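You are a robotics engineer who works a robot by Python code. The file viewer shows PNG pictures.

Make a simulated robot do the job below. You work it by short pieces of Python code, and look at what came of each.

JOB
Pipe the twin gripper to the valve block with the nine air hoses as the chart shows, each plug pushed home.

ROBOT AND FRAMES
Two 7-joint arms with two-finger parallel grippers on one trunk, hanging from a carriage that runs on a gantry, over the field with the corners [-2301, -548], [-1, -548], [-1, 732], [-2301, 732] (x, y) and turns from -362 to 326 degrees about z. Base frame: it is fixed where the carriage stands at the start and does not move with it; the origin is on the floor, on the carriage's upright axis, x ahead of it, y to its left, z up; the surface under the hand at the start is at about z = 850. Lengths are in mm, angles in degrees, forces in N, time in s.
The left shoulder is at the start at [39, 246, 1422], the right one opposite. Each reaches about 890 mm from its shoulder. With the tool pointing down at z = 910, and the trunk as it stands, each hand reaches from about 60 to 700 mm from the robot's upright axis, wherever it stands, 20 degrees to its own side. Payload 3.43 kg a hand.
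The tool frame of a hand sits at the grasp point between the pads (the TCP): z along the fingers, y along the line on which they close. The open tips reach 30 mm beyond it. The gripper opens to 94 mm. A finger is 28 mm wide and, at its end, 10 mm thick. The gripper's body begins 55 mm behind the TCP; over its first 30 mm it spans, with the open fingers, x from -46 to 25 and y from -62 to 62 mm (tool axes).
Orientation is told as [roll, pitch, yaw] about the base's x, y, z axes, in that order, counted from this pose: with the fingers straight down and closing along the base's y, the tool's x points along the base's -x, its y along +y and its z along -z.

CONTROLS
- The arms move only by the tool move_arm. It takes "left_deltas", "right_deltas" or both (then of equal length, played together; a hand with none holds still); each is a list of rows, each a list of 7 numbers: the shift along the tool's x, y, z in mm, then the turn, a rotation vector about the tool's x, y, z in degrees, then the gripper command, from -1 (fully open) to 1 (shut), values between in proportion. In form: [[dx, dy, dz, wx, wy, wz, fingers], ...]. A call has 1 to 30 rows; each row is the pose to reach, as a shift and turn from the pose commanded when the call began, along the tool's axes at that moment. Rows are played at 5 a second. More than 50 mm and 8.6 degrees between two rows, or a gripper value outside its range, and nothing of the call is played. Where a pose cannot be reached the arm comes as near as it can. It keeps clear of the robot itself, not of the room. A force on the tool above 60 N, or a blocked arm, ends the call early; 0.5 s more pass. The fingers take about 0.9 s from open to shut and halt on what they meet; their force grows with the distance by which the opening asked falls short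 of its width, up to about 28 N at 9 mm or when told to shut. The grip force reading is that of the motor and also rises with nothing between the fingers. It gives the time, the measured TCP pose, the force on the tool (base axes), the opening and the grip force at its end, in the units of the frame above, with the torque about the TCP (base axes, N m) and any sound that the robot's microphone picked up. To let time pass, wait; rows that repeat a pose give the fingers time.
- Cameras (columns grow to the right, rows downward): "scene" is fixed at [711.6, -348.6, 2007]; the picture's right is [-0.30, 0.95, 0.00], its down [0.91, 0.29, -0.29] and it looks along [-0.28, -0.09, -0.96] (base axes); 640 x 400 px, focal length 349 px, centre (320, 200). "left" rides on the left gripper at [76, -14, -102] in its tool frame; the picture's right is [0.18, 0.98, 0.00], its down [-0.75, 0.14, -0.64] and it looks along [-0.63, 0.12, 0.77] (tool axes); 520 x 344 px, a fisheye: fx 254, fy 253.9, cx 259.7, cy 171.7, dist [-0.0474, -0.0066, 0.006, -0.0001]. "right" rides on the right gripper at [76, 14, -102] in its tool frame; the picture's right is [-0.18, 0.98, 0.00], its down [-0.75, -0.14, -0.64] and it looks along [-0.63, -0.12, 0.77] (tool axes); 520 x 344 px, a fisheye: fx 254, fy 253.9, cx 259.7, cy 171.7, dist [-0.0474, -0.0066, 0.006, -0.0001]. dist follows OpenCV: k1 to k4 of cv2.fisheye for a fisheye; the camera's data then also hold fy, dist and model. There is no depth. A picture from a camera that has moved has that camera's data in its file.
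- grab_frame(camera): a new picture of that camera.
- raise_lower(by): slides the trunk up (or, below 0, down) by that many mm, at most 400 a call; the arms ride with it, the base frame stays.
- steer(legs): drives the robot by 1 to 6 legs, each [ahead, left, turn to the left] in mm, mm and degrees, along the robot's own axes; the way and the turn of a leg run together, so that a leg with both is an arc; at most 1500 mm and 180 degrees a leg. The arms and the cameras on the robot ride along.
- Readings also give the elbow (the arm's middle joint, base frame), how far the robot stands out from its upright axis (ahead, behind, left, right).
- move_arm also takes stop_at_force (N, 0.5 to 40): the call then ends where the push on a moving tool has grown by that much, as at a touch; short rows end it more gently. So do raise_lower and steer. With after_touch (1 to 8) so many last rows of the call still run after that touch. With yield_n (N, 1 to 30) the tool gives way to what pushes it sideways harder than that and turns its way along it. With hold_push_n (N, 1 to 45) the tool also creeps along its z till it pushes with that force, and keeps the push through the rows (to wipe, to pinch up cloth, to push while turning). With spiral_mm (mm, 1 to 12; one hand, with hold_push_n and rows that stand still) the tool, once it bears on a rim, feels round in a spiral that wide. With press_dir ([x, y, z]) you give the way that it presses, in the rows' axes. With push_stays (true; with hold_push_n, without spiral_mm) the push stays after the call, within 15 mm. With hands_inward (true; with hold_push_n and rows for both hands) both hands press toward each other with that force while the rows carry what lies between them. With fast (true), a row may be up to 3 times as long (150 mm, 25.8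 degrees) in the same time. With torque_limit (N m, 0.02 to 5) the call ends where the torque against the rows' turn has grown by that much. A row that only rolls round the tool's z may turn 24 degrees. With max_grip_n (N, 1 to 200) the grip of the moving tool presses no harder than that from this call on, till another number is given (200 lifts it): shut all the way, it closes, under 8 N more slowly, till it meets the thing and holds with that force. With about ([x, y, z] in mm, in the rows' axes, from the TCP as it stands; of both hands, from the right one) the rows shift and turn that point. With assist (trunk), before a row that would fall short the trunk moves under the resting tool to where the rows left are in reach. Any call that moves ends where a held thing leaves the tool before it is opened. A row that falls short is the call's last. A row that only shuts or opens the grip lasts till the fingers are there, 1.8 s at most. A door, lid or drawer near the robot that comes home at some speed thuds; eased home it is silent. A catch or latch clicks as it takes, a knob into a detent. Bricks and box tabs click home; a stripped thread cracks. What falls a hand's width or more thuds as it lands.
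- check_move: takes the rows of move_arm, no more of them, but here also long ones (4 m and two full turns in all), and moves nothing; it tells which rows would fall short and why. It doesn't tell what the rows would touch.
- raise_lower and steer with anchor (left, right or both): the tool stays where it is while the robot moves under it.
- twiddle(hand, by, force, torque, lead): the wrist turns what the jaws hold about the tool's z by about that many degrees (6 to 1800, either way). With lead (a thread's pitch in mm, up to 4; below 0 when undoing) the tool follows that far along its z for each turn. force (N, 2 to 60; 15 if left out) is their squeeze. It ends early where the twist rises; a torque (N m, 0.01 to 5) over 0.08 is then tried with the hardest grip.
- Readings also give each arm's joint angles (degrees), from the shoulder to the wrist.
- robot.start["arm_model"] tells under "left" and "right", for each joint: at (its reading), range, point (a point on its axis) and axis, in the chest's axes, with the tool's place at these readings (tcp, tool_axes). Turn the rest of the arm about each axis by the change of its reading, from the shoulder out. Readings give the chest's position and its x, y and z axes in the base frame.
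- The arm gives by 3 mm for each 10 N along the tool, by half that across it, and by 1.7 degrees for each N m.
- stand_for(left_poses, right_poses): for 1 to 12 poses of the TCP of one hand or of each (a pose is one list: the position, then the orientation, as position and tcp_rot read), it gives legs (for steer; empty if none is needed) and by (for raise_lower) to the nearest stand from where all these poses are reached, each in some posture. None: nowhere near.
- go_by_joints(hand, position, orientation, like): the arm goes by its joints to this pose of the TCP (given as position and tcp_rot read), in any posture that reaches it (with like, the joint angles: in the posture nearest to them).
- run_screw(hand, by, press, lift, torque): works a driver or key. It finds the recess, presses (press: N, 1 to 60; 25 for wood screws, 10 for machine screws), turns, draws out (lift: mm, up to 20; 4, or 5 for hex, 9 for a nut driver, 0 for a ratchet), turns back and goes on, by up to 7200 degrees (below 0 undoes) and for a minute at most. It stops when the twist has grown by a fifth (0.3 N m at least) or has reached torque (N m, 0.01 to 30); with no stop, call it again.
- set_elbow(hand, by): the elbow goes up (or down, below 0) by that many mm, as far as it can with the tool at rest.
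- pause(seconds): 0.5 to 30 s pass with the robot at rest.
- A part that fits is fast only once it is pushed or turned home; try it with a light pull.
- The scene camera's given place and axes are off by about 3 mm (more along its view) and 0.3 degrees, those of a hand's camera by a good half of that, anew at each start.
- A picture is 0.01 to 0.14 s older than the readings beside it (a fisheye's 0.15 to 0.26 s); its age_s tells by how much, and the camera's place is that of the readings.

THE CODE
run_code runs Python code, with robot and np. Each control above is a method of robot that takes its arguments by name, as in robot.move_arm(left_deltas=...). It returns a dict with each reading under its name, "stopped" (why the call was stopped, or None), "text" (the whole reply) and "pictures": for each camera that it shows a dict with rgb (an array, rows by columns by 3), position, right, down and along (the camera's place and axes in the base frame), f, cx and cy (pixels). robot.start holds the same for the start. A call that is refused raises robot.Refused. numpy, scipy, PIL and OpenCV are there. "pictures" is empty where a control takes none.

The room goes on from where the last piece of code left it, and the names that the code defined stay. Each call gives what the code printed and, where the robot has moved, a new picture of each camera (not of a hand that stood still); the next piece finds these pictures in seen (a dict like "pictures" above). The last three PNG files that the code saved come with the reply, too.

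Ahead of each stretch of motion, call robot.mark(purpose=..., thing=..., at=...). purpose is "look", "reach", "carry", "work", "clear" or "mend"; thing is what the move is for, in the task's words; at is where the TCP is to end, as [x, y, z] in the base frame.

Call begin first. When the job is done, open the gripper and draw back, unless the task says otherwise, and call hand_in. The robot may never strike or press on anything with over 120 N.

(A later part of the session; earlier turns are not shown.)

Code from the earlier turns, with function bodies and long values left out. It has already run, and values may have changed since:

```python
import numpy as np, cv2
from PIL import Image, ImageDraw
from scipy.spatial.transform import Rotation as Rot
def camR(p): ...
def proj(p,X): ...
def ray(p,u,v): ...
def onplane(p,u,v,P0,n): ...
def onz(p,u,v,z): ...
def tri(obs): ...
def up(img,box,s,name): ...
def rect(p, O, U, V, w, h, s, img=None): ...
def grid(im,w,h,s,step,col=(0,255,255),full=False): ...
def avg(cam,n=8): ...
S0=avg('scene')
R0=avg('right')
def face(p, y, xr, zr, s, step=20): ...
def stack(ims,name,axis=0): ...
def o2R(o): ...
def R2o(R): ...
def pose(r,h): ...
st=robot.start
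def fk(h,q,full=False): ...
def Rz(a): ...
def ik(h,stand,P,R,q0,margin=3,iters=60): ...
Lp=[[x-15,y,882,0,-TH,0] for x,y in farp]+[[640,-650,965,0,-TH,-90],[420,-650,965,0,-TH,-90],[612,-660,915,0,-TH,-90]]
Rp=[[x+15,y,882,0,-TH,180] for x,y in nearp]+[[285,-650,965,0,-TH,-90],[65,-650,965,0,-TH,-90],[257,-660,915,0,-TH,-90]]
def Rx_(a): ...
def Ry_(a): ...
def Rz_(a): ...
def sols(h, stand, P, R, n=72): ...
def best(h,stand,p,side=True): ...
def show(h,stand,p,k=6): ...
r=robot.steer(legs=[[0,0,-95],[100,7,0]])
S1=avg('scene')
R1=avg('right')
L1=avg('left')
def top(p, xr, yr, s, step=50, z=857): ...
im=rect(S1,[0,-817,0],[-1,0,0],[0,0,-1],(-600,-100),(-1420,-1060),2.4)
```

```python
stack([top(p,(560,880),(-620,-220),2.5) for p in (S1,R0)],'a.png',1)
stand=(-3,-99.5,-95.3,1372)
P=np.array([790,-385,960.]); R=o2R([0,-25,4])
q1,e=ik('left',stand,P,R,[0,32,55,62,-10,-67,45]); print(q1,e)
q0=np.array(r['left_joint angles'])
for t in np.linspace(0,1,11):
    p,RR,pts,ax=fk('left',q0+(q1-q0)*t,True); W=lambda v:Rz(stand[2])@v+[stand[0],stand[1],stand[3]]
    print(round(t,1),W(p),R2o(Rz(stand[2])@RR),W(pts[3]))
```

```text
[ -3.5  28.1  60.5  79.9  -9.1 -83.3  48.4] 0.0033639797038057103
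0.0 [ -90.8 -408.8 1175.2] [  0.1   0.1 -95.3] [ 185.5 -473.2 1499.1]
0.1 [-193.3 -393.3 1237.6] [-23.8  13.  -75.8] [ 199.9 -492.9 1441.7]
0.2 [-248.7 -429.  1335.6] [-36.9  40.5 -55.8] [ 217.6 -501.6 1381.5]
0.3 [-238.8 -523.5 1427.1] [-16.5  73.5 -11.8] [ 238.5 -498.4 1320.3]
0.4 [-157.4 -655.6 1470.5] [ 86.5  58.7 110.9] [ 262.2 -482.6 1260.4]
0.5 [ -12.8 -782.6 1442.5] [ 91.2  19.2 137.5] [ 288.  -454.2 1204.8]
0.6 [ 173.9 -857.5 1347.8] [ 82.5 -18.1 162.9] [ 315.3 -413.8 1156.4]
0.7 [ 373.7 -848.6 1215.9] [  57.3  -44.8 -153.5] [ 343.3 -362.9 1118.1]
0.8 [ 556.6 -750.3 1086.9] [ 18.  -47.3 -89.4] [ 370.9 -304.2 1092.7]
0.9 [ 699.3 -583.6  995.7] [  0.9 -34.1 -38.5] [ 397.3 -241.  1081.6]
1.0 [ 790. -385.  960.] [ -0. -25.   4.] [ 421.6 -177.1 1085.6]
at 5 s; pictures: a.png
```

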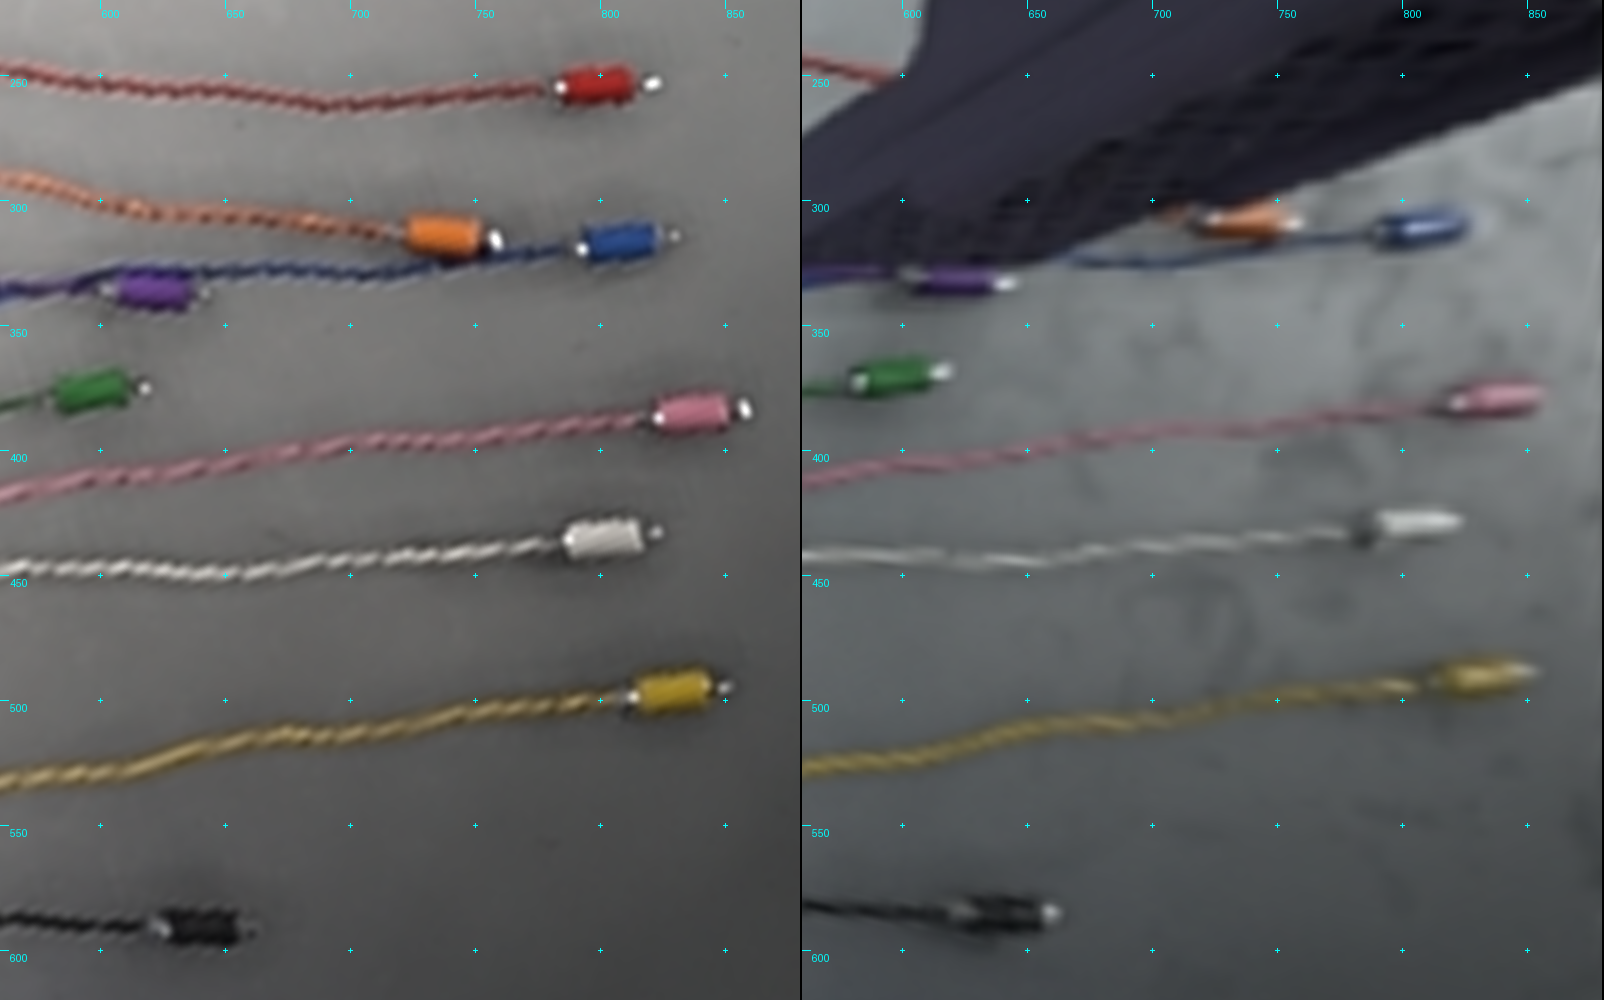

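```python
def jpath(q0,q1,stand,n=21):
    out=[]
    for t in np.linspace(0,1,n):
        p,RR,pts,ax=fk('left',q0+(q1-q0)*t,True); out.append(Rz(stand[2])@p+[stand[0],stand[1],stand[3]])
    out=np.array(out); a,b=out[0],out[-1]; d=(b-a)/np.linalg.norm(b-a)
    dev=np.linalg.norm((out-a)-np.outer((out-a)@d,d),axis=1).max()
    return dev,out[:,1].min(),out[:,2].min(),out[:,2].max()
for p in ([790,-385,960,0,-25,4],[560,-400,1020,0,-25,-45],[200,-480,1040,0,-25,-90],[450,-480,1040,0,-25,-90]):
    print(p)
    o=sols('left',stand,p[:3],o2R(p[3:]))
    o=[(jpath(q0,s[0],stand),s) for s in o if s[1]>8]
    for j,s in sorted(o,key=lambda a:a[0][0])[:14:2]: print('   ',np.round(s[0]),round(s[1]),np.round(s[2]),np.round(j))
```

```text
[790, -385, 960, 0, -25, 4]
    [ -43.  112.  -33.   79.  -22.    3. -160.] 12 [ 549. -287. 1435.] [ 251. -526.  812. 1175.]
    [ -52.  118.  -35.   80.  -13.    5. -152.] 14 [ 534. -317. 1439.] [ 254. -514.  805. 1175.]
    [-53.  74.  37.  72. -60. -27. 156.] 13 [ 572. -146. 1306.] [ 270. -627.  853. 1202.]
    [-41.  67.  37.  70. -65. -36. 148.] 19 [ 562. -135. 1270.] [ 288. -662.  869. 1214.]
    [-33.  61.  41.  69. -68. -45. 140.] 16 [ 549. -131. 1236.] [ 308. -695.  889. 1231.]
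    [-26.  55.  45.  69. -69. -53. 132.] 15 [ 533. -132. 1205.] [ 330. -726.  906. 1251.]
    [-20.  50.  50.  69. -69. -61. 124.] 15 [ 518. -137. 1179.] [ 353. -754.  923. 1275.]
[560, -400, 1020, 0, -25, -45]
    [ 19. 117. -68. 127. -26. -26. 152.] 17 [ 556. -162. 1494.] [ 158. -525.  965. 1175.]
    [ 40. 114. -82. 126. -35. -28. 148.] 18 [ 565. -124. 1460.] [ 160. -544.  984. 1175.]
    [ 63. 114. -97. 126. -44. -30. 144.] 18 [ 568.  -91. 1419.] [ 170. -569. 1008. 1175.]
    [ 105.  122. -120.  125.  -63.  -35.  136.] 19 [ 553.  -44. 1317.] [ 218. -617. 1020. 1181.]
    [ -17.   15.   36.  124.   74. -103.  -48.] 10 [ 352. -102. 1057.] [ 452. -752. 1020. 1555.]
    [ -12.    6.   43.  125.   53. -100.  -40.] 15 [ 299. -122. 1040.] [ 469. -745. 1020. 1586.]
    [ -7.  -0.  50. 126.  35. -98. -32.] 17 [ 263. -142. 1033.] [ 484. -743. 1020. 1604.]
[200, -480, 1040, 0, -25, -90]
[450, -480, 1040, 0, -25, -90]
    [ 13. 112. -52. 129. -25. -16. 116.] 15 [ 561. -188. 1476.] [ 113. -534. 1016. 1175.]
    [ 44. 106. -74. 129. -37. -18. 112.] 15 [ 574. -152. 1426.] [ 116. -548. 1030. 1175.]
    [-28. 136. -38. 129.   9. -15. 128.] 11 [ 474. -316. 1563.] [ 120. -522.  990. 1175.]
    [ 121.  114. -130.  127.  -63.  -24.  104.] 17 [ 565. -105. 1296.] [ 175. -608. 1040. 1187.]
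    [116.  10. 127. 128.  56. -22. 144.] 16 [ 295. -473. 1499.] [ 884. -480. 1040. 1887.]
    [134.  27. 138. 129.  31. -17. 136.] 9 [ 389. -402. 1560.] [ 891. -480. 1040. 1854.]
at 5 s; pictures: none, as the robot has not moved
```

```python
for p in ([520,-470,1020,0,-25,-90],[540,-440,1040,0,-25,-80]):
    print(p)
    o=sols('left',stand,p[:3],o2R(p[3:]))
    o=[(jpath(q0,s[0],stand),s) for s in o if s[1]>8]
    for j,s in sorted(o,key=lambda a:a[1][0][6])[::2]:
        if j[0]<330: print('   ',np.round(s[0]),round(s[1]),np.round(s[2]),np.round(j))
show('left',stand,[790,-385,960,0,-25,4],14)
```

```text
[520, -470, 1020, 0, -25, -90]
    [-42.  52.  48. 116. -74. -25.  84.] 10 [ 528.  -76. 1216.] [ 157. -586. 1003. 1249.]
    [-57.  59.  52. 117. -62. -20.  88.] 9 [ 552.  -73. 1274.] [ 146. -570.  992. 1241.]
    [ 105.  115. -121.  118.  -52.  -16.   92.] 26 [ 566.  -82. 1326.] [ 185. -619. 1020. 1181.]
    [ 58. 109. -91. 119. -33. -11. 100.] 25 [ 574. -122. 1416.] [ 145. -574. 1012. 1175.]
    [ 13. 114. -61. 120. -15.  -8. 108.] 24 [ 559. -182. 1484.] [ 139. -542.  981. 1175.]
    [-15. 123. -49. 120.   3.  -7. 116.] 24 [ 527. -253. 1528.] [ 142. -527.  961. 1175.]
    [-25. 129. -46. 120.  11.  -8. 120.] 18 [ 506. -290. 1539.] [ 146. -522.  952. 1175.]
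    [-34. 135. -46. 120.  20.  -8. 124.] 12 [ 481. -328. 1543.] [ 150. -518.  943. 1175.]
[540, -440, 1040, 0, -25, -80]
    [ 121.  126. -121.  121.  -69.  -23.   96.] 15 [ 539.  -44. 1265.] [ 226. -629. 1040. 1210.]
    [  81.  117. -103.  123.  -45.  -15.  104.] 21 [ 564.  -66. 1384.] [ 167. -590. 1040. 1176.]
    [ 37. 117. -78. 124. -25. -11. 112.] 20 [ 560. -122. 1475.] [ 146. -548. 1006. 1175.]
    [  2. 123. -61. 124.  -5.  -9. 120.] 20 [ 534. -199. 1536.] [ 148. -523.  975. 1175.]
[790, -385, 960, 0, -25, 4] 109
    [ 148.   74.  146.   78.  -30.    0. -168.] 1 [ 561. -256. 1424.]
    [ -48.  115.  -34.   79.  -17.    4. -156.] 16 [ 542. -302. 1438.]
    [ 117.   55.  141.   80.   -0.    6. -140.] 6 [ 509. -360. 1432.]
    [  96.   41.  129.   79.   26.    2. -116.] 18 [ 455. -425. 1379.]
    [ 70.  29. 108.  74.  52. -15. -88.] 32 [ 403. -440. 1267.]
    [ 41.  25.  81.  69.  68. -45. -60.] 16 [ 388. -376. 1154.]
    [ 19.  26.  61.  70.  65. -70. -32.] 19 [ 402. -288. 1102.]
    [  7.  27.  55.  76.  45. -80.  -4.] 35 [ 409. -230. 1086.]
    [ -0.  27.  57.  79.  17. -83.  24.] 32 [ 412. -195. 1081.]
    [ -4.  29.  61.  80. -13. -83.  52.] 32 [ 424. -175. 1087.]
    [ -7.  33.  62.  76. -41. -81.  80.] 34 [ 449. -164. 1105.]
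    [-12.  41.  58.  72. -60. -74. 104.] 24 [ 482. -152. 1134.]
    [ 164.  134. -126.   70.  -66.  -67.  116.] 6 [ 502. -143. 1158.]
    [-26.  55.  45.  69. -69. -53. 132.] 15 [ 533. -132. 1205.]
    [ 143.  116. -141.   70.  -66.  -40.  144.] 6 [ 556. -132. 1253.]
    [-62.  77.  39.  72. -58. -23. 160.] 4 [ 575. -154. 1324.]
at 5 s; pictures: none, as the robot has not moved
```

```python
robot.mark(purpose='reach',thing='pink hose, far plug (passing the valve block)',at=[520,-470,1020])
r=robot.raise_lower(by=-50)
r=robot.go_by_joints(hand='left',position=[520,-470,1020],orientation=[0,-25,-90],like=[-42,52,48,116,-74,-25,84]); print(r['text'])
```

```text
clock: 12.8
left_position: [519.9, -469.8, 1020.5]
left_tcp_rot: [0.1, -25.2, -89.9]
left_contact_force: [0.0, -0.4, 0.9]
left_wrist_torque: [0.01, -0.01, 0.02]
left_opening: 94.0
left_gripper_force: 0.0
left_joint angles: [-44.2, 52.6, 48.6, 115.8, -72.4, -24.0, 84.3]
left_elbow: [533.2, -75.8, 1224.5]
right_position: [-518.6, -415.7, 1236.7]
right_tcp_rot: [-0.1, -0.1, -95.4]
right_contact_force: [-0.4, 0.0, 0.7]
right_wrist_torque: [0.02, -0.02, 0.05]
right_opening: 93.8
right_gripper_force: 0.1
right_joint angles: [-3.3, 114.6, 8.2, 114.6, -83.3, 24.2, 118.5]
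right_elbow: [-559.1, -129.5, 1515.4]
trunk travel left (down, up): [-525.0, 256.0]
robot x, y, heading: [-1.6, -100.3, -95.2]
stands out: [414.0, 142.0, 635.0, 633.0]
chest position: [-3.6, -100.6, 1372.5]
chest axes: [[-0.093, -0.9957, -0.0001], [0.9957, -0.093, 0.0], [0.0, -0.0001, 1.0]]
at 13 s; pictures: scene, right, left
```

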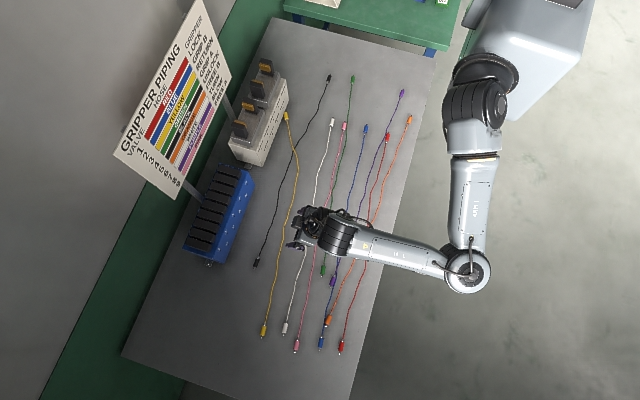

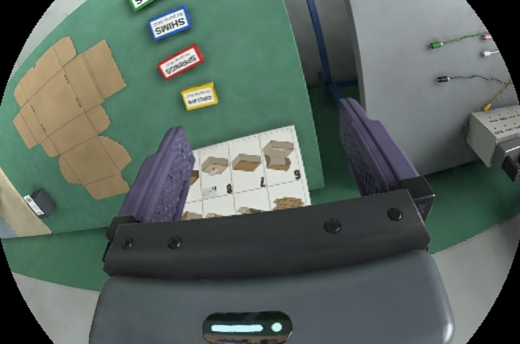

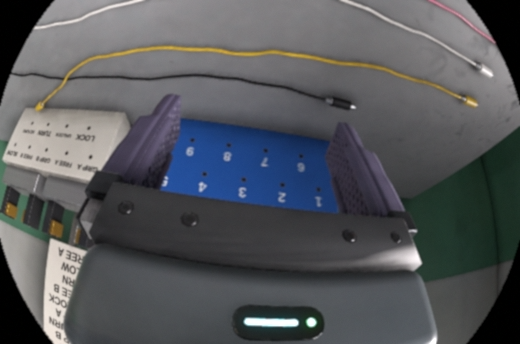

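```python
L2=avg('left'); r2=r
stack([face(L2,-685,(380,700),(840,1000),4,20),face(L2,-685,(20,340),(840,1000),4,20)],'a.png')
up(L2['rgb'][::-1,::-1],(380,140,520,260),8,'b.png')
top(L2,(590,700),(-620,-550),10,10).save('c.png')
T,R=pose(r,'left'); print((L2['position']-T)@R); print(np.round(camR(L2)@R,4).tolist())
```

```text
[  75.8  -14.6 -102.8]
[[0.1848, 0.9828, 0.0022], [-0.7534, 0.1431, -0.6419], [-0.6311, 0.1169, 0.7669]]
at 13 s; pictures: a.png, b.png, c.png
```

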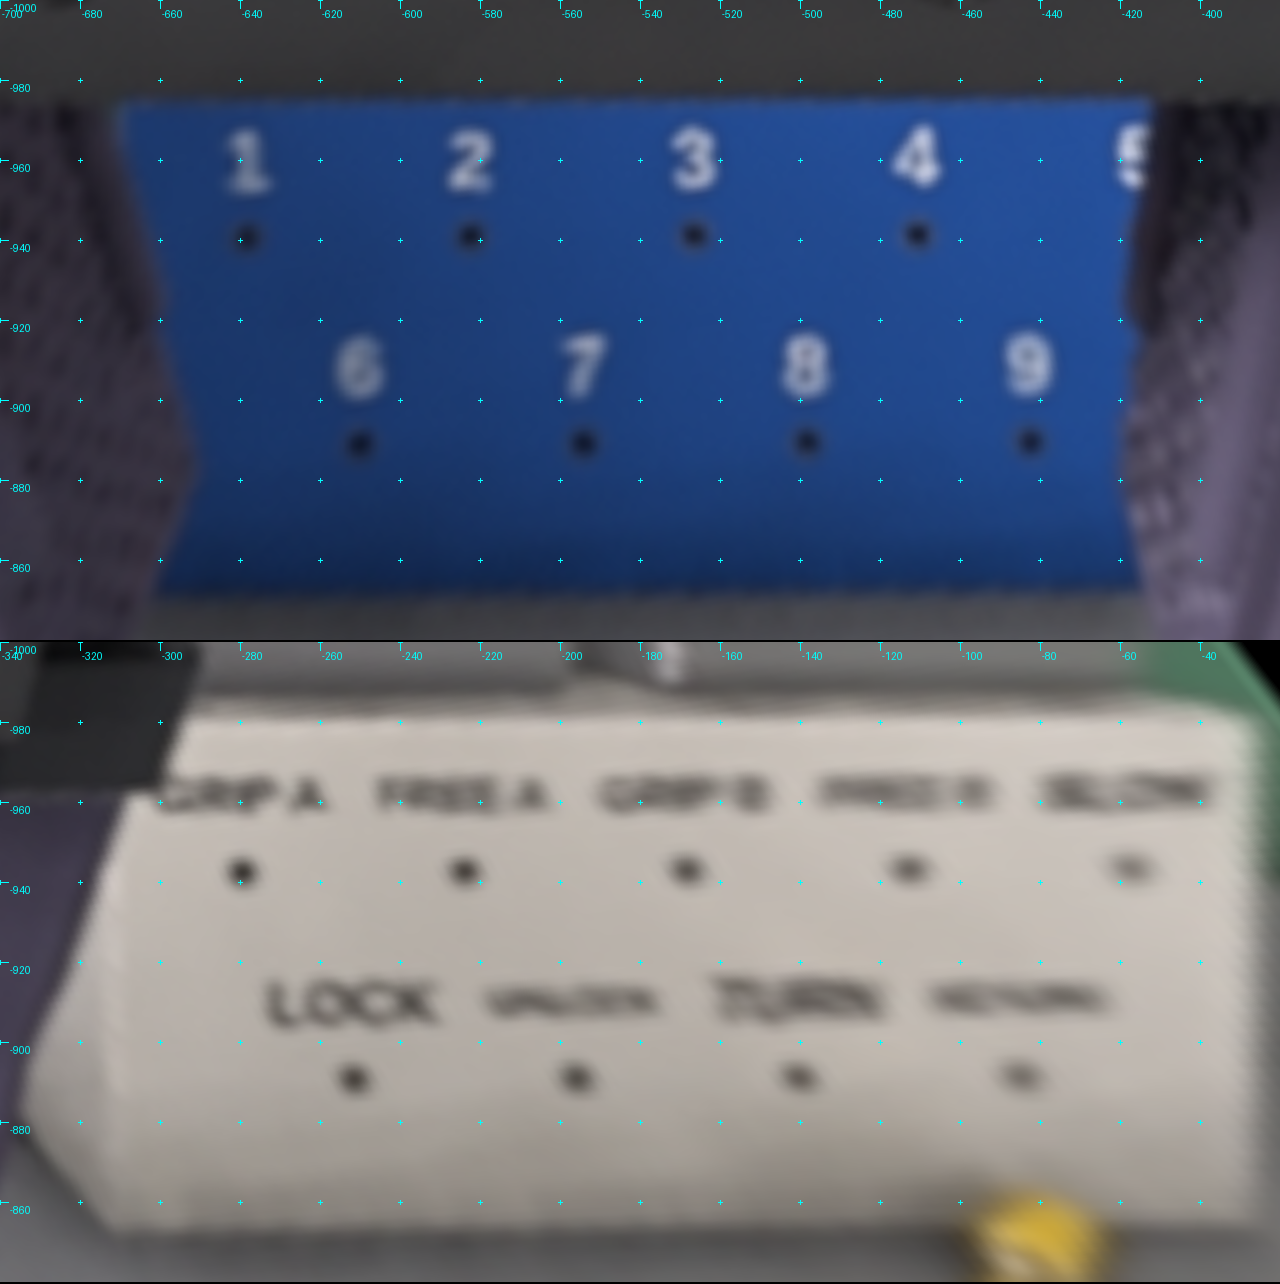

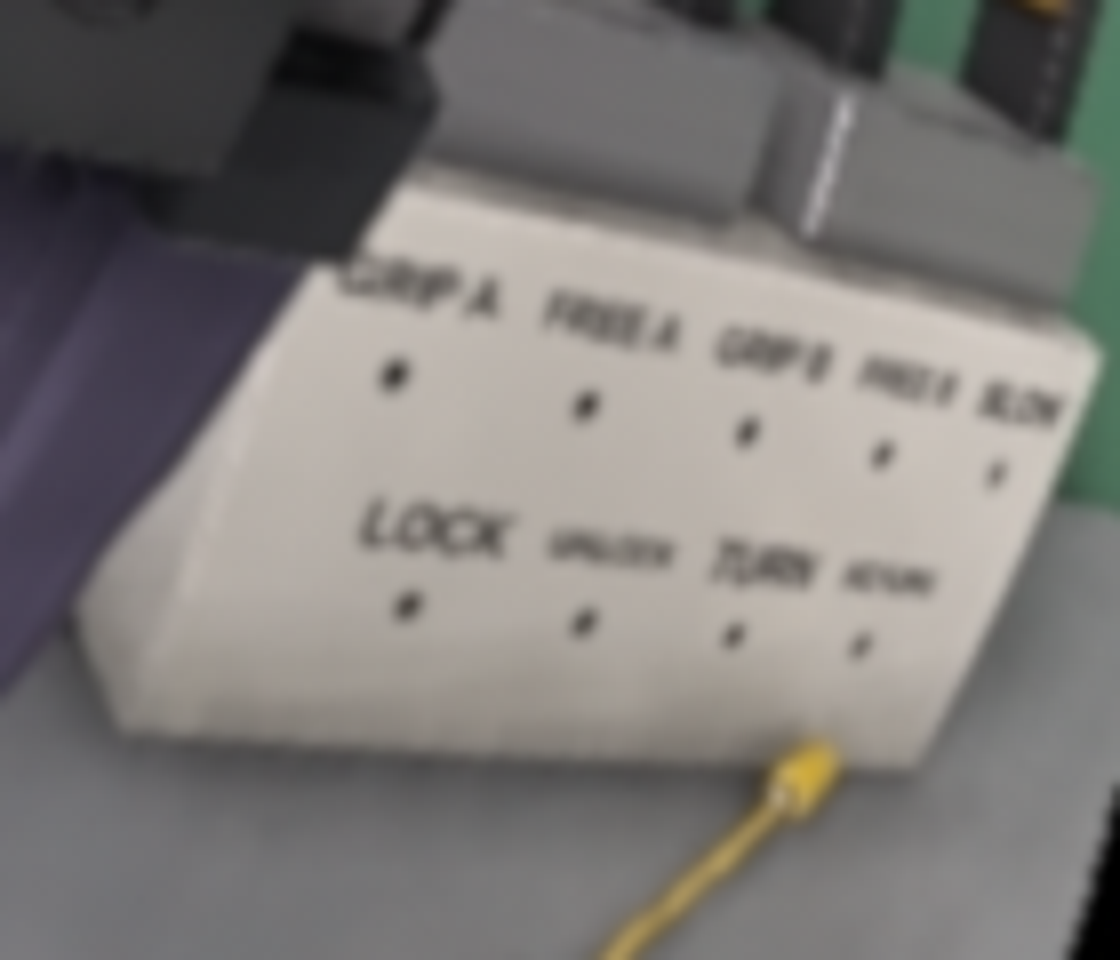

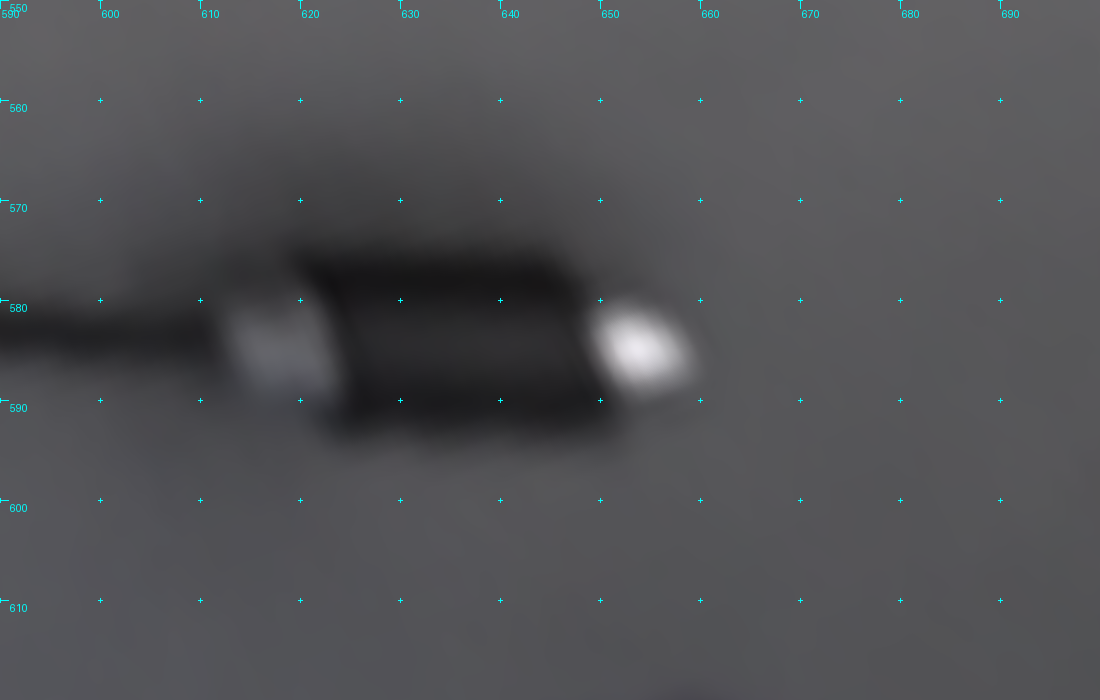

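```python
src5=r'''
from scipy.interpolate import CubicSpline, PchipInterpolator
from scipy.spatial.transform import Slerp
H='left'; TH=22.; ZT=850.
class St: pass
G=St(); G.r=None; G.g=-1.; G.log=[]
def gcmd(w): return float(np.clip(1-2*w/94.,-1,1))
def rows_from(poses,base=None):
    T,R=pose(G.r,H) if base is None else base; out=[]
    for P,Q,g in poses:
        out.append([float(v) for v in np.r_[R.T@(P-T),np.degrees(Rot.from_matrix(R.T@Q).as_rotvec()),g]])
    return out
def path(wps,g=None,v=40.,w=7.5,nmin=2,base=None):
    # smooth path through waypoints [(P,[roll,pitch,yaw])...] with eased ends
    T,R=pose(G.r,H) if base is None else base; o0=R2o(R)
    Ps=[T]+[np.asarray(p,float) for p,o in wps]; Os=[o0]
    for p,o in wps:
        o=np.array(o,float); o[2]=Os[-1][2]+(o[2]-Os[-1][2]+180)%360-180; Os.append(o)
    Ps=np.array(Ps); Os=np.array(Os)
    d=np.linalg.norm(np.diff(Ps,axis=0),axis=1); s=np.r_[0,np.cumsum(np.sqrt(np.maximum(d,1.)))]
    fp=PchipInterpolator(s,Ps); fo=PchipInterpolator(s,Os)
    ss=np.linspace(0,s[-1],600); PP=fp(ss); OO=fo(ss)
    c=np.r_[0,np.cumsum(np.maximum(np.linalg.norm(np.diff(PP,axis=0),axis=1)/v,np.linalg.norm(np.diff(OO,axis=0),axis=1)/w)+1e-9)]
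    ramp=min(2.,max(c[-1],0.5)); n=max(nmin,int(np.ceil(c[-1]+ramp)))
    t=(np.arange(n)+.5); wt=np.minimum(1,np.minimum(t,n-t)/ramp); u=np.cumsum(wt)/wt.sum()*c[-1]
    sk=np.interp(u,c,ss); g=G.g if g is None else g
    return [(fp(k),o2R(fo(k)),g) for k in sk]
def brief(r):
    print('t=%.1f'%r['clock'],'pos',r[H+'_position'],'rot',r[H+'_tcp_rot'],'F',r[H+'_contact_force'],'M',r[H+'_wrist_torque'],'open',r[H+'_opening'],'gf',r[H+'_gripper_force'],'q',np.round(r[H+'_joint angles']),'stop',r['stopped'])
    keys=set(robot.start.keys())
    for ln in r['text'].split('\n'):
        if ln.split(':')[0] not in keys: print('  >>',ln)
def play(poses,base=None,quiet=False,**kw):
    assert len(poses)<=30,len(poses)
    r=robot.move_arm(**{H+'_deltas':rows_from(poses,base)},**kw); G.r=r; G.g=poses[-1][2]
    if not quiet: brief(r)
    return r
def check(poses): 
    r=robot.check_move(**{H+'_deltas':rows_from(poses)}); print('check:',r['text']); return r
def uvec(yaw): return np.array([np.cos(np.radians(yaw)),np.sin(np.radians(yaw)),0])
def grasp_pose(F,yaw,back=29.5,h=1.2):
    # F: xy of the sleeve's front face centre
    o=[0,-TH,yaw]; R=o2R(o); C=np.array([F[0],F[1],ZT+h])-back*uvec(yaw)
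    return C-R@[14,0,30],o
'''
open('lib.py','a').write(src5); exec(src5); G.r=r
Pg,o=grasp_pose([849,-381],4); Ph=Pg-o2R(o)[:,2]*60
ps=path([([690,-420,1000],[0,-23,-35]),(Ph,o)],g=gcmd(32)); print(len(ps),Pg,Ph); check(ps)
```

```text
15 [ 821.3 -382.9  884.3] [ 798.9 -384.5  939.9]
check: every row is in reach
at 13 s; pictures: scene
```

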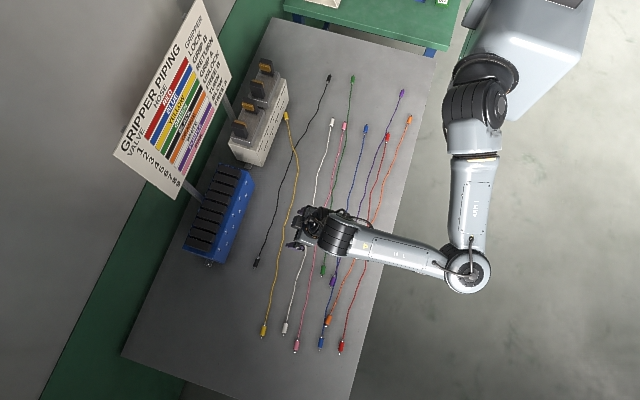

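```python
robot.mark(purpose='reach',thing='pink hose, far plug',at=Pg.tolist())
r=play(ps); L3=avg('left'); r3=r
T,R=pose(r,'left'); print((L3['position']-T)@R)
top(L3,(790,880),(-450,-350),9,10).save('a.png')
up(L3['rgb'],(130,0,400,230),4,'b.png')
```

```text
t=16.2 pos [797.9, -385.8, 939.7] rot [0.3, -21.7, 3.4] F [0.8, 0.1, -0.8] M [-0.03, -0.01, 0.0] open 31.8 gf 0.1 q [-26.  60.  37.  61. -66. -43. 133.] stop None
  >> left joints allow a turn about the tool's z of: [330.0, -310.0]
[  76.4  -14.3 -103.4]
at 16 s; pictures: scene, left, a.png, b.png
```

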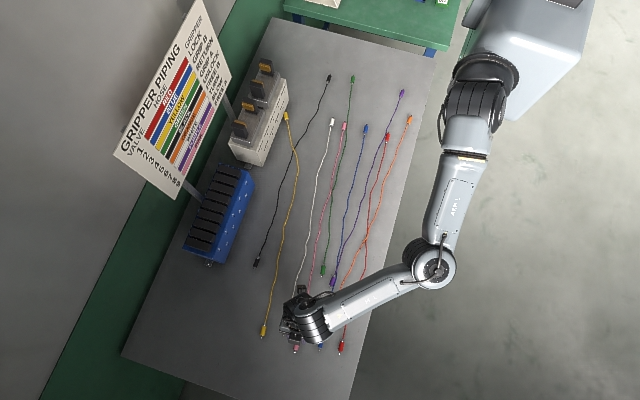

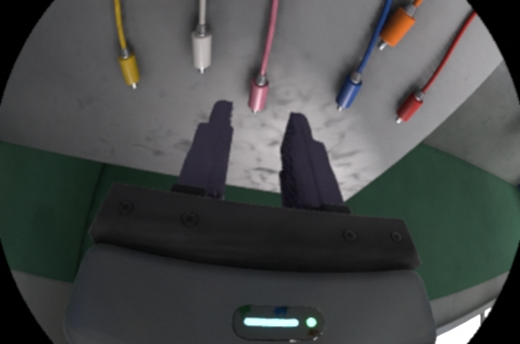

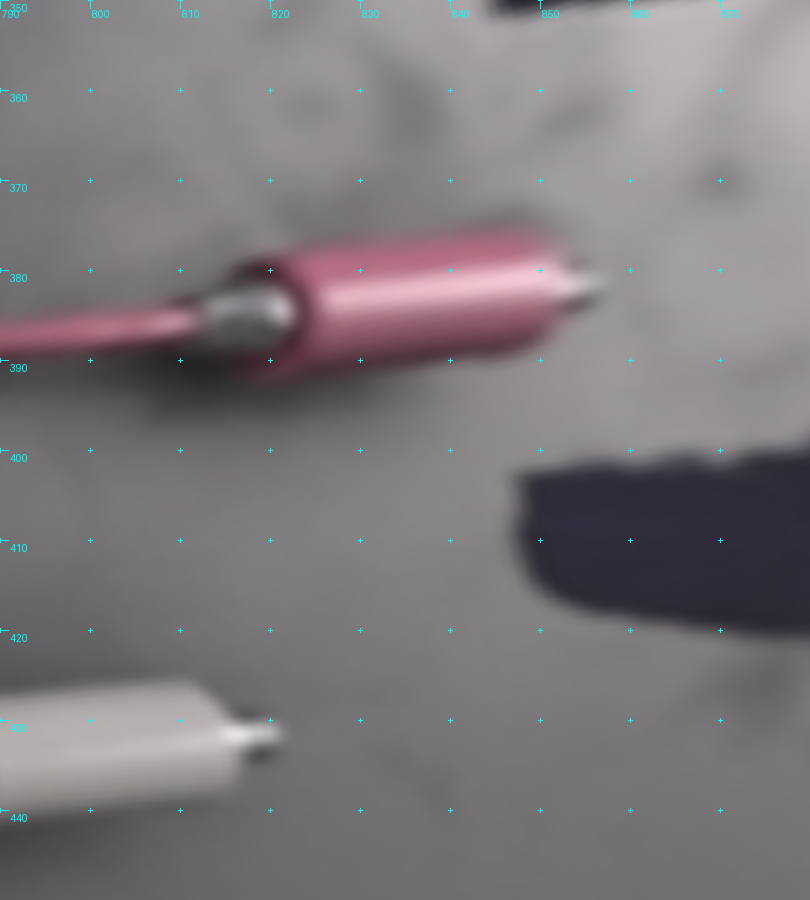

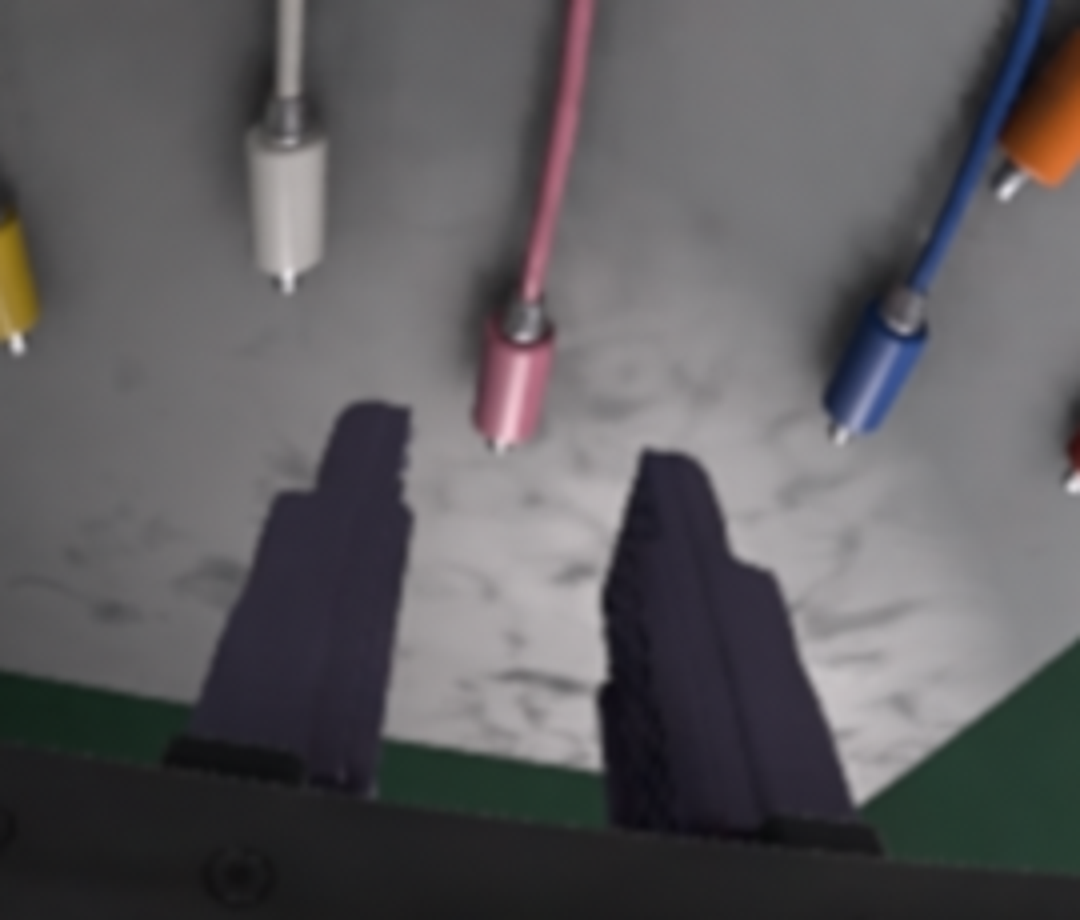

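```python
src6=r'''
from scipy.optimize import minimize
from scipy import ndimage as ndi
PR=6.6; PL=27.; PIN=10.
def frame(u,cam,F):
    # a: sideways as seen from the camera, b: toward the camera
    u=u/np.linalg.norm(u); w=cam-F; w=w-(w@u)*u; D=np.linalg.norm(w); b=w/D; a=np.cross(u,b); return u,a,b,D
def contour(p,F,u,r=None,L=None,parts='sfr',srange=(1.5,1.5)):
    r=PR if r is None else r; L=PL if L is None else L
    cam=np.asarray(p['position'],float); u,a,b,D=frame(u,cam,F); cs=r/D; sn=np.sqrt(1-cs*cs); out=[]
    if 's' in parts:
        t=np.linspace(-L+srange[0],-srange[1],16)[:,None]
        for sg in (1,-1): out.append(F+t*u+r*(cs*b+sg*sn*a))
    ph=np.radians(np.r_[np.linspace(-80,-28,7)])[:,None]
    for sg in (1,-1):
        arc=r*(np.cos(ph)*b+sg*np.sin(ph)*a)
        if 'f' in parts: out.append(F+arc)
        if 'r' in parts: out.append(F-L*u+arc)
    return out
def grads(img,sig=0.6):
    f=np.asarray(img,float)
    return [np.stack([ndi.gaussian_filter(f[...,c],sig,order=o) for c in range(3)],-1) for o in ((0,1),(1,0))]
def samp(A,uv): return np.stack([ndi.map_coordinates(A[...,c],[uv[:,1],uv[:,0]],order=3,prefilter=False,mode='nearest') for c in range(A.shape[2])],-1)
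def escore(p,gr,cs,cw=2.5):
    s=0
    for c in cs:
        uv=proj(p,c); t=np.gradient(uv,axis=0); ln=np.linalg.norm(t,axis=1,keepdims=True); t=t/ln
        g=samp(gr[0],uv)*(-t[:,1:2])+samp(gr[1],uv)*t[:,0:1]
        m=g.mean(1,keepdims=True); e=np.sqrt(m[:,0]**2+cw**2*((g-m)**2).mean(1))
        s+=np.sqrt(e+0.5).sum()
    return s
def fit_table(p,F0,yaw0,free=False,search=3):
    gr=grads(p['rgb'])
    def un(x):
        r=PR+(x[3]*0.5 if free else 0); L=PL+(x[4] if free else 0)
        u0=uvec(yaw0); n0=uvec(yaw0+90); yw=yaw0+2*x[2]; mid=np.array([F0[0],F0[1],ZT+PR])-u0*PL/2+x[0]*u0+x[1]*n0
        return mid+uvec(yw)*PL/2,yw,r,L
    def f(x):
        F,yw,r,L=un(x); return -escore(p,gr,contour(p,F,uvec(yw),r,L))
    n=5 if free else 3; best=None
    cand=sorted([(f(np.r_[a,b,c,0,0][:n]),a,b,c) for a in np.arange(-search,search+.1,1.) for b in np.arange(-search,search+.1,1.) for c in (-2,0,2)])[:2]
    for _,a,b,c in cand:
        x0=np.r_[a,b,c,0,0][:n]
        o=minimize(f,x0,method='Nelder-Mead',options=dict(initial_simplex=np.vstack([x0,x0+0.7*np.eye(n)]),xatol=.02,fatol=.01))
        if best is None or o.fun<best.fun: best=o
    return un(best.x)+(-best.fun,)
def wire(p,F,u,r=None,L=None):
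    r=PR if r is None else r; L=PL if L is None else L
    u,a,b,D=frame(u,np.asarray(p['position'],float),F); ph=np.radians(np.linspace(-90,90,19))[:,None]; arc=np.cos(ph)*b+np.sin(ph)*a
    return contour(p,F,u,r,L,'s',(0,0))+[F+r*arc,F-L*u+r*arc,F-L*u-r*arc,F+PIN*u+2*arc,np.array([F-(L+9)*u,F-(L+16)*u])]
def zoom(p,X,curves=(),half=40,s=8,marks=(),gamma=1.,flip=True):
    c=np.round(proj(p,np.asarray(X,float))); x0,y0=c-half
    gx,gy=np.meshgrid(x0+np.arange(2*half*s)/s,y0+np.arange(2*half*s)/s)
    im=cv2.remap(p['rgb'],gx.astype(np.float32),gy.astype(np.float32),cv2.INTER_CUBIC)
    if gamma!=1: im=(255*(im/255.)**gamma).astype(np.uint8)
    I=Image.fromarray(im); D=ImageDraw.Draw(I)
    for cv in curves:
        uv=(proj(p,cv)-[x0,y0])*s
        for q in uv: D.ellipse([q[0]-1,q[1]-1,q[0]+1,q[1]+1],fill=(0,255,0))
    for m in marks:
        q=(proj(p,np.asarray(m,float))-[x0,y0])*s; D.line([q[0]-5,q[1],q[0]+5,q[1]],fill=(255,0,0)); D.line([q[0],q[1]-5,q[0],q[1]+5],fill=(255,0,0))
    a=np.asarray(I)
    return a[::-1,::-1] if flip else a
'''
open('lib.py','a').write(src6); exec(src6)
np.set_printoptions(precision=2,suppress=True,linewidth=160)
ims=[];fits={}
for nm,F0,y0 in (('pink',(847,-382),5),('white',(812,-432),4),('yellow',(841,-492),6),('blue',(819,-313),5)):
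    F,yw,rr,L,sc=fit_table(L3,F0,y0,free=True); print(nm,F,round(yw,1),round(rr,2),round(L,1),round(sc)); fits[nm]=(F,yw)
    ims.append(zoom(L3,F-13*uvec(yw),wire(L3,F,uvec(yw),rr,L),half=32,s=6))
ims2=[]
for nm,F0,y0 in (('white',(812,-432),4),('yellow',(841,-492),6),('black',(649,-585),-2)):
    F,yw,rr,L,sc=fit_table(L2,F0,y0,free=True); print('L2',nm,F,round(yw,1),round(rr,2),round(L,1),round(sc))
    ims2.append(zoom(L2,F-13*uvec(yw),wire(L2,F,uvec(yw),rr,L),half=24,s=8))
stack(ims,'a.png',1); stack(ims2,'b.png',1)
T,R=pose(r3,'left')
for u,v,sy in ((232.0,101.3,-1),(290.25,112,1)):
    print((onplane(L3,u,v,T+30*R[:,2],R[:,2])-T)@R, (onplane(L3,u,v,T+14*R[:,0],R[:,0])-T)@R)
```

```text
pink [ 845.84 -382.7   856.6 ] 6.0 6.91 27.0 238
white [ 811.76 -431.78  856.6 ] 5.7 5.84 27.3 236
yellow [ 837.98 -493.64  856.6 ] 6.2 6.49 26.7 282
blue [ 817.54 -313.82  856.6 ] 7.6 6.89 26.2 245
L2 white [ 811.42 -428.36  856.6 ] -6.5 3.18 0.5 332
L2 yellow [ 832.73 -487.48  856.6 ] -1.0 5.03 0.6 308
L2 black [ 647.42 -583.63  856.6 ] 5.2 6.36 25.3 222
[ 15.23 -18.43  30.  ] [ 14.   -18.52  32.69]
[14.69 16.02 30.  ] [14.   16.36 31.49]
at 16 s; pictures: a.png, b.png
```

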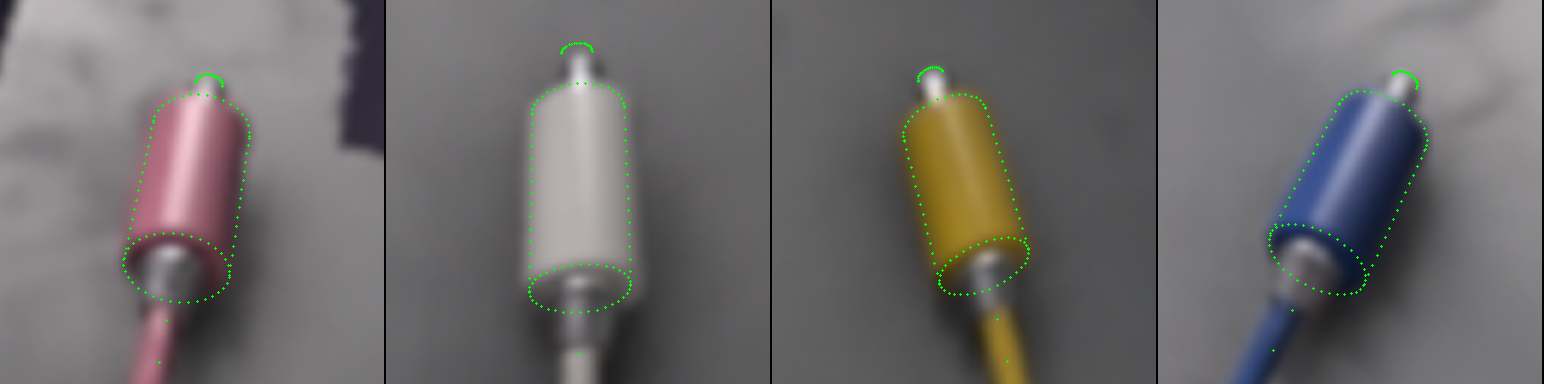

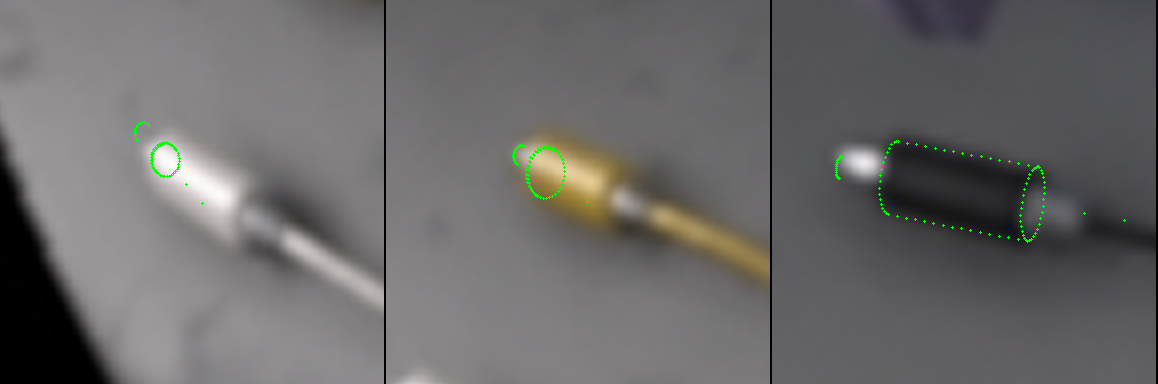

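```python
PR=6.5;PL=26.8
F,yw,_,_,sc=fit_table(L3,(846,-382.7),6); print(F,yw)
Pg,o=grasp_pose(F,yw,back=29.5,h=0)
P1=Pg+[0,0,5]
ps=path([(P1,o)],v=25)
r=play(ps); L4=avg('left',3); r4=r
T,R=pose(r,'left'); print((L4['position']-T)@R, 'cmd',P1,o)
F4,yw4,_,_,sc=fit_table(L4,F,yw); print(F4,yw4)
stack([zoom(L4,F4-13*uvec(yw4),wire(L4,F4,uvec(yw4)),half=50,s=7)],'a.png')
```

```text
[ 846.24 -382.84  856.5 ] 5.1748282533576875
t=17.6 pos [821.4, -384.5, 885.6] rot [0.0, -22.2, 5.2] F [1.1, 0.0, -0.2] M [0.0, -0.01, 0.01] open 31.8 gf 0.0 q [-15.  60.  25.  47. -54. -40. 122.] stop None
  >> left joints allow a turn about the tool's z of: [340.0, -280.0]
[  75.49  -15.3  -105.98] cmd [ 818.6  -385.35  888.06] [0, -22.0, np.float64(5.1748282533576875)]
[ 847.87 -382.39  856.5 ] 5.651822318050811
at 18 s; pictures: scene, left, a.png
```

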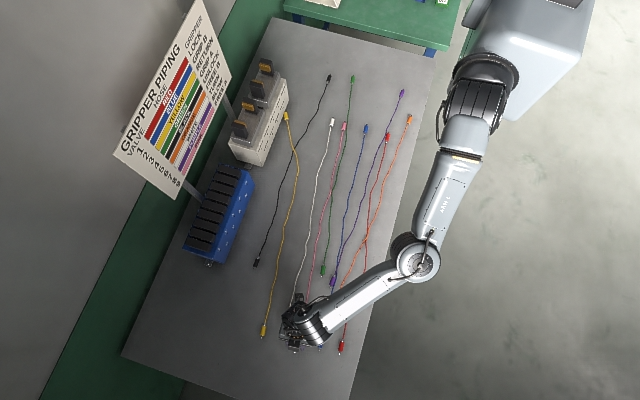

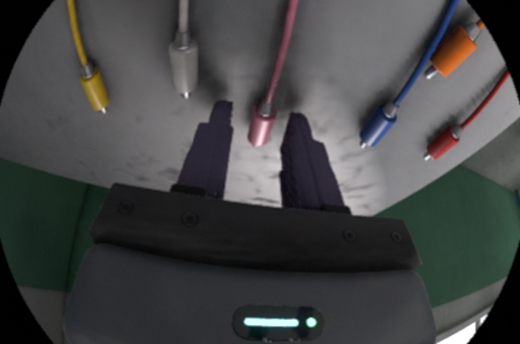

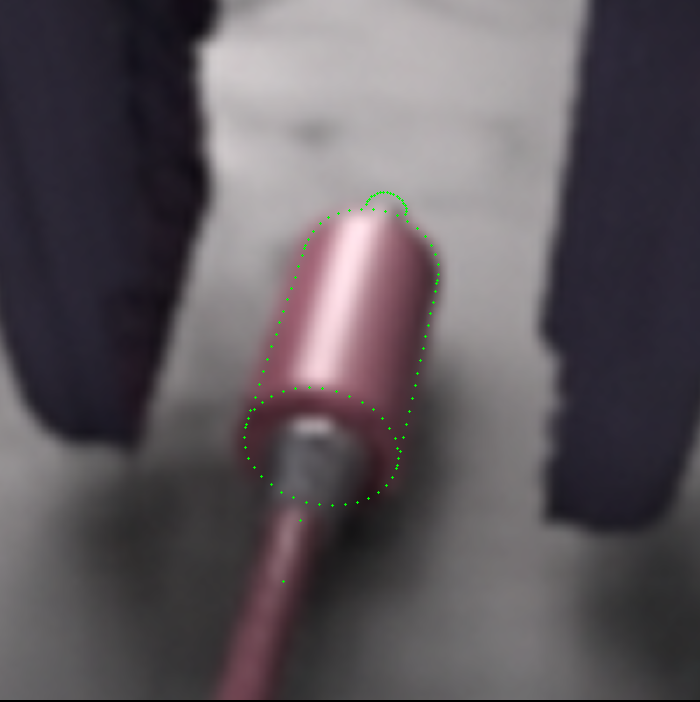

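```python
g=robot.grab_frame(camera='left'); print(g['text']); print(g.keys())
p=g['pictures']['left']; print(p['position'],L4['position'],seen['left']['position'])
if r4['pictures']: print('in r',r4['pictures']['left']['position'])
print(r4['text'])
```

```text
taken
dict_keys(['stopped', 'text', 'taken', 'pictures'])
[ 713.3 -409.7  955.2] [ 713.3 -409.7  955.2] [ 713.3 -409.7  955.2]
clock: 17.6
left_position: [821.4, -384.5, 885.6]
left_tcp_rot: [0.0, -22.2, 5.2]
left_contact_force: [1.1, 0.0, -0.2]
left_wrist_torque: [0.0, -0.01, 0.01]
left_opening: 31.8
left_gripper_force: 0.0
left_joint angles: [-15.2, 59.7, 25.2, 47.4, -53.5, -39.7, 122.1]
left_elbow: [536.0, -176.8, 1211.0]
right_position: [-518.6, -415.8, 1236.7]
right_tcp_rot: [-0.1, -0.1, -95.4]
right_contact_force: [0.0, 0.9, -0.1]
right_wrist_torque: [0.01, 0.01, 0.0]
right_opening: 93.8
right_gripper_force: 0.1
right_joint angles: [-3.3, 114.6, 8.2, 114.6, -83.3, 24.1, 118.5]
right_elbow: [-562.9, -128.0, 1515.9]
left joints allow a turn about the tool's z of: [340.0, -280.0]
trunk travel left (down, up): [-525.0, 256.0]
robot x, y, heading: [-1.6, -100.3, -95.2]
stands out: [414.0, 94.0, 875.0, 633.0]
chest position: [-3.6, -100.7, 1373.1]
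chest axes: [[-0.093, -0.9957, -0.0001], [0.9957, -0.093, 0.0], [0.0, 0.0, 1.0]]
at 18 s; pictures: none, as the robot has not moved
```

```python
r=robot.pause(seconds=0.5); brief(r); G.r=r
p=robot.grab_frame(camera='left')['pictures']['left']; T,R=pose(r,'left'); print(p['position'],(p['position']-T)@R)
for rr in (st,r2,r3,r4,r):
    P,RR=fk('left',rr['left_joint angles']); A=np.array(rr['chest axes']).T
    print(A@P+rr['chest position'],rr['left_position'],R2o(A@RR),rr['left_tcp_rot'])
```

```text
t=18.1 pos [821.4, -384.6, 885.6] rot [0.0, -22.3, 5.7] F [0.3, 0.6, 0.3] M [0.0, 0.01, 0.0] open 31.8 gf 0.1 q [-15.  60.  25.  47. -54. -40. 122.] stop None
  >> left_mean force: [0.21, 0.14, 0.19]
  >> right_mean force: [0.04, 0.09, -0.09]
[ 712.4 -410.9  954.1] [  76.77  -15.34 -105.52]
[ 314.73  -58.82 1225.81] [314.3, -58.1, 1225.8] [ 0.1  -0.02  0.05] [0.0, 0.0, -0.1]
[ 519.72 -470.93 1021.05] [519.9, -469.8, 1020.5] [ -0.01 -25.2  -89.99] [0.1, -25.2, -89.9]
[ 797.78 -386.25  939.22] [797.9, -385.8, 939.7] [  0.3  -21.59   3.53] [0.3, -21.7, 3.4]
[ 820.61 -386.38  887.72] [821.4, -384.5, 885.6] [ -0.04 -22.14   5.18] [0.0, -22.2, 5.2]
[ 820.67 -386.21  887.79] [821.4, -384.6, 885.6] [  0.04 -22.15   5.61] [0.0, -22.3, 5.7]
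at 18 s; pictures: scene
```

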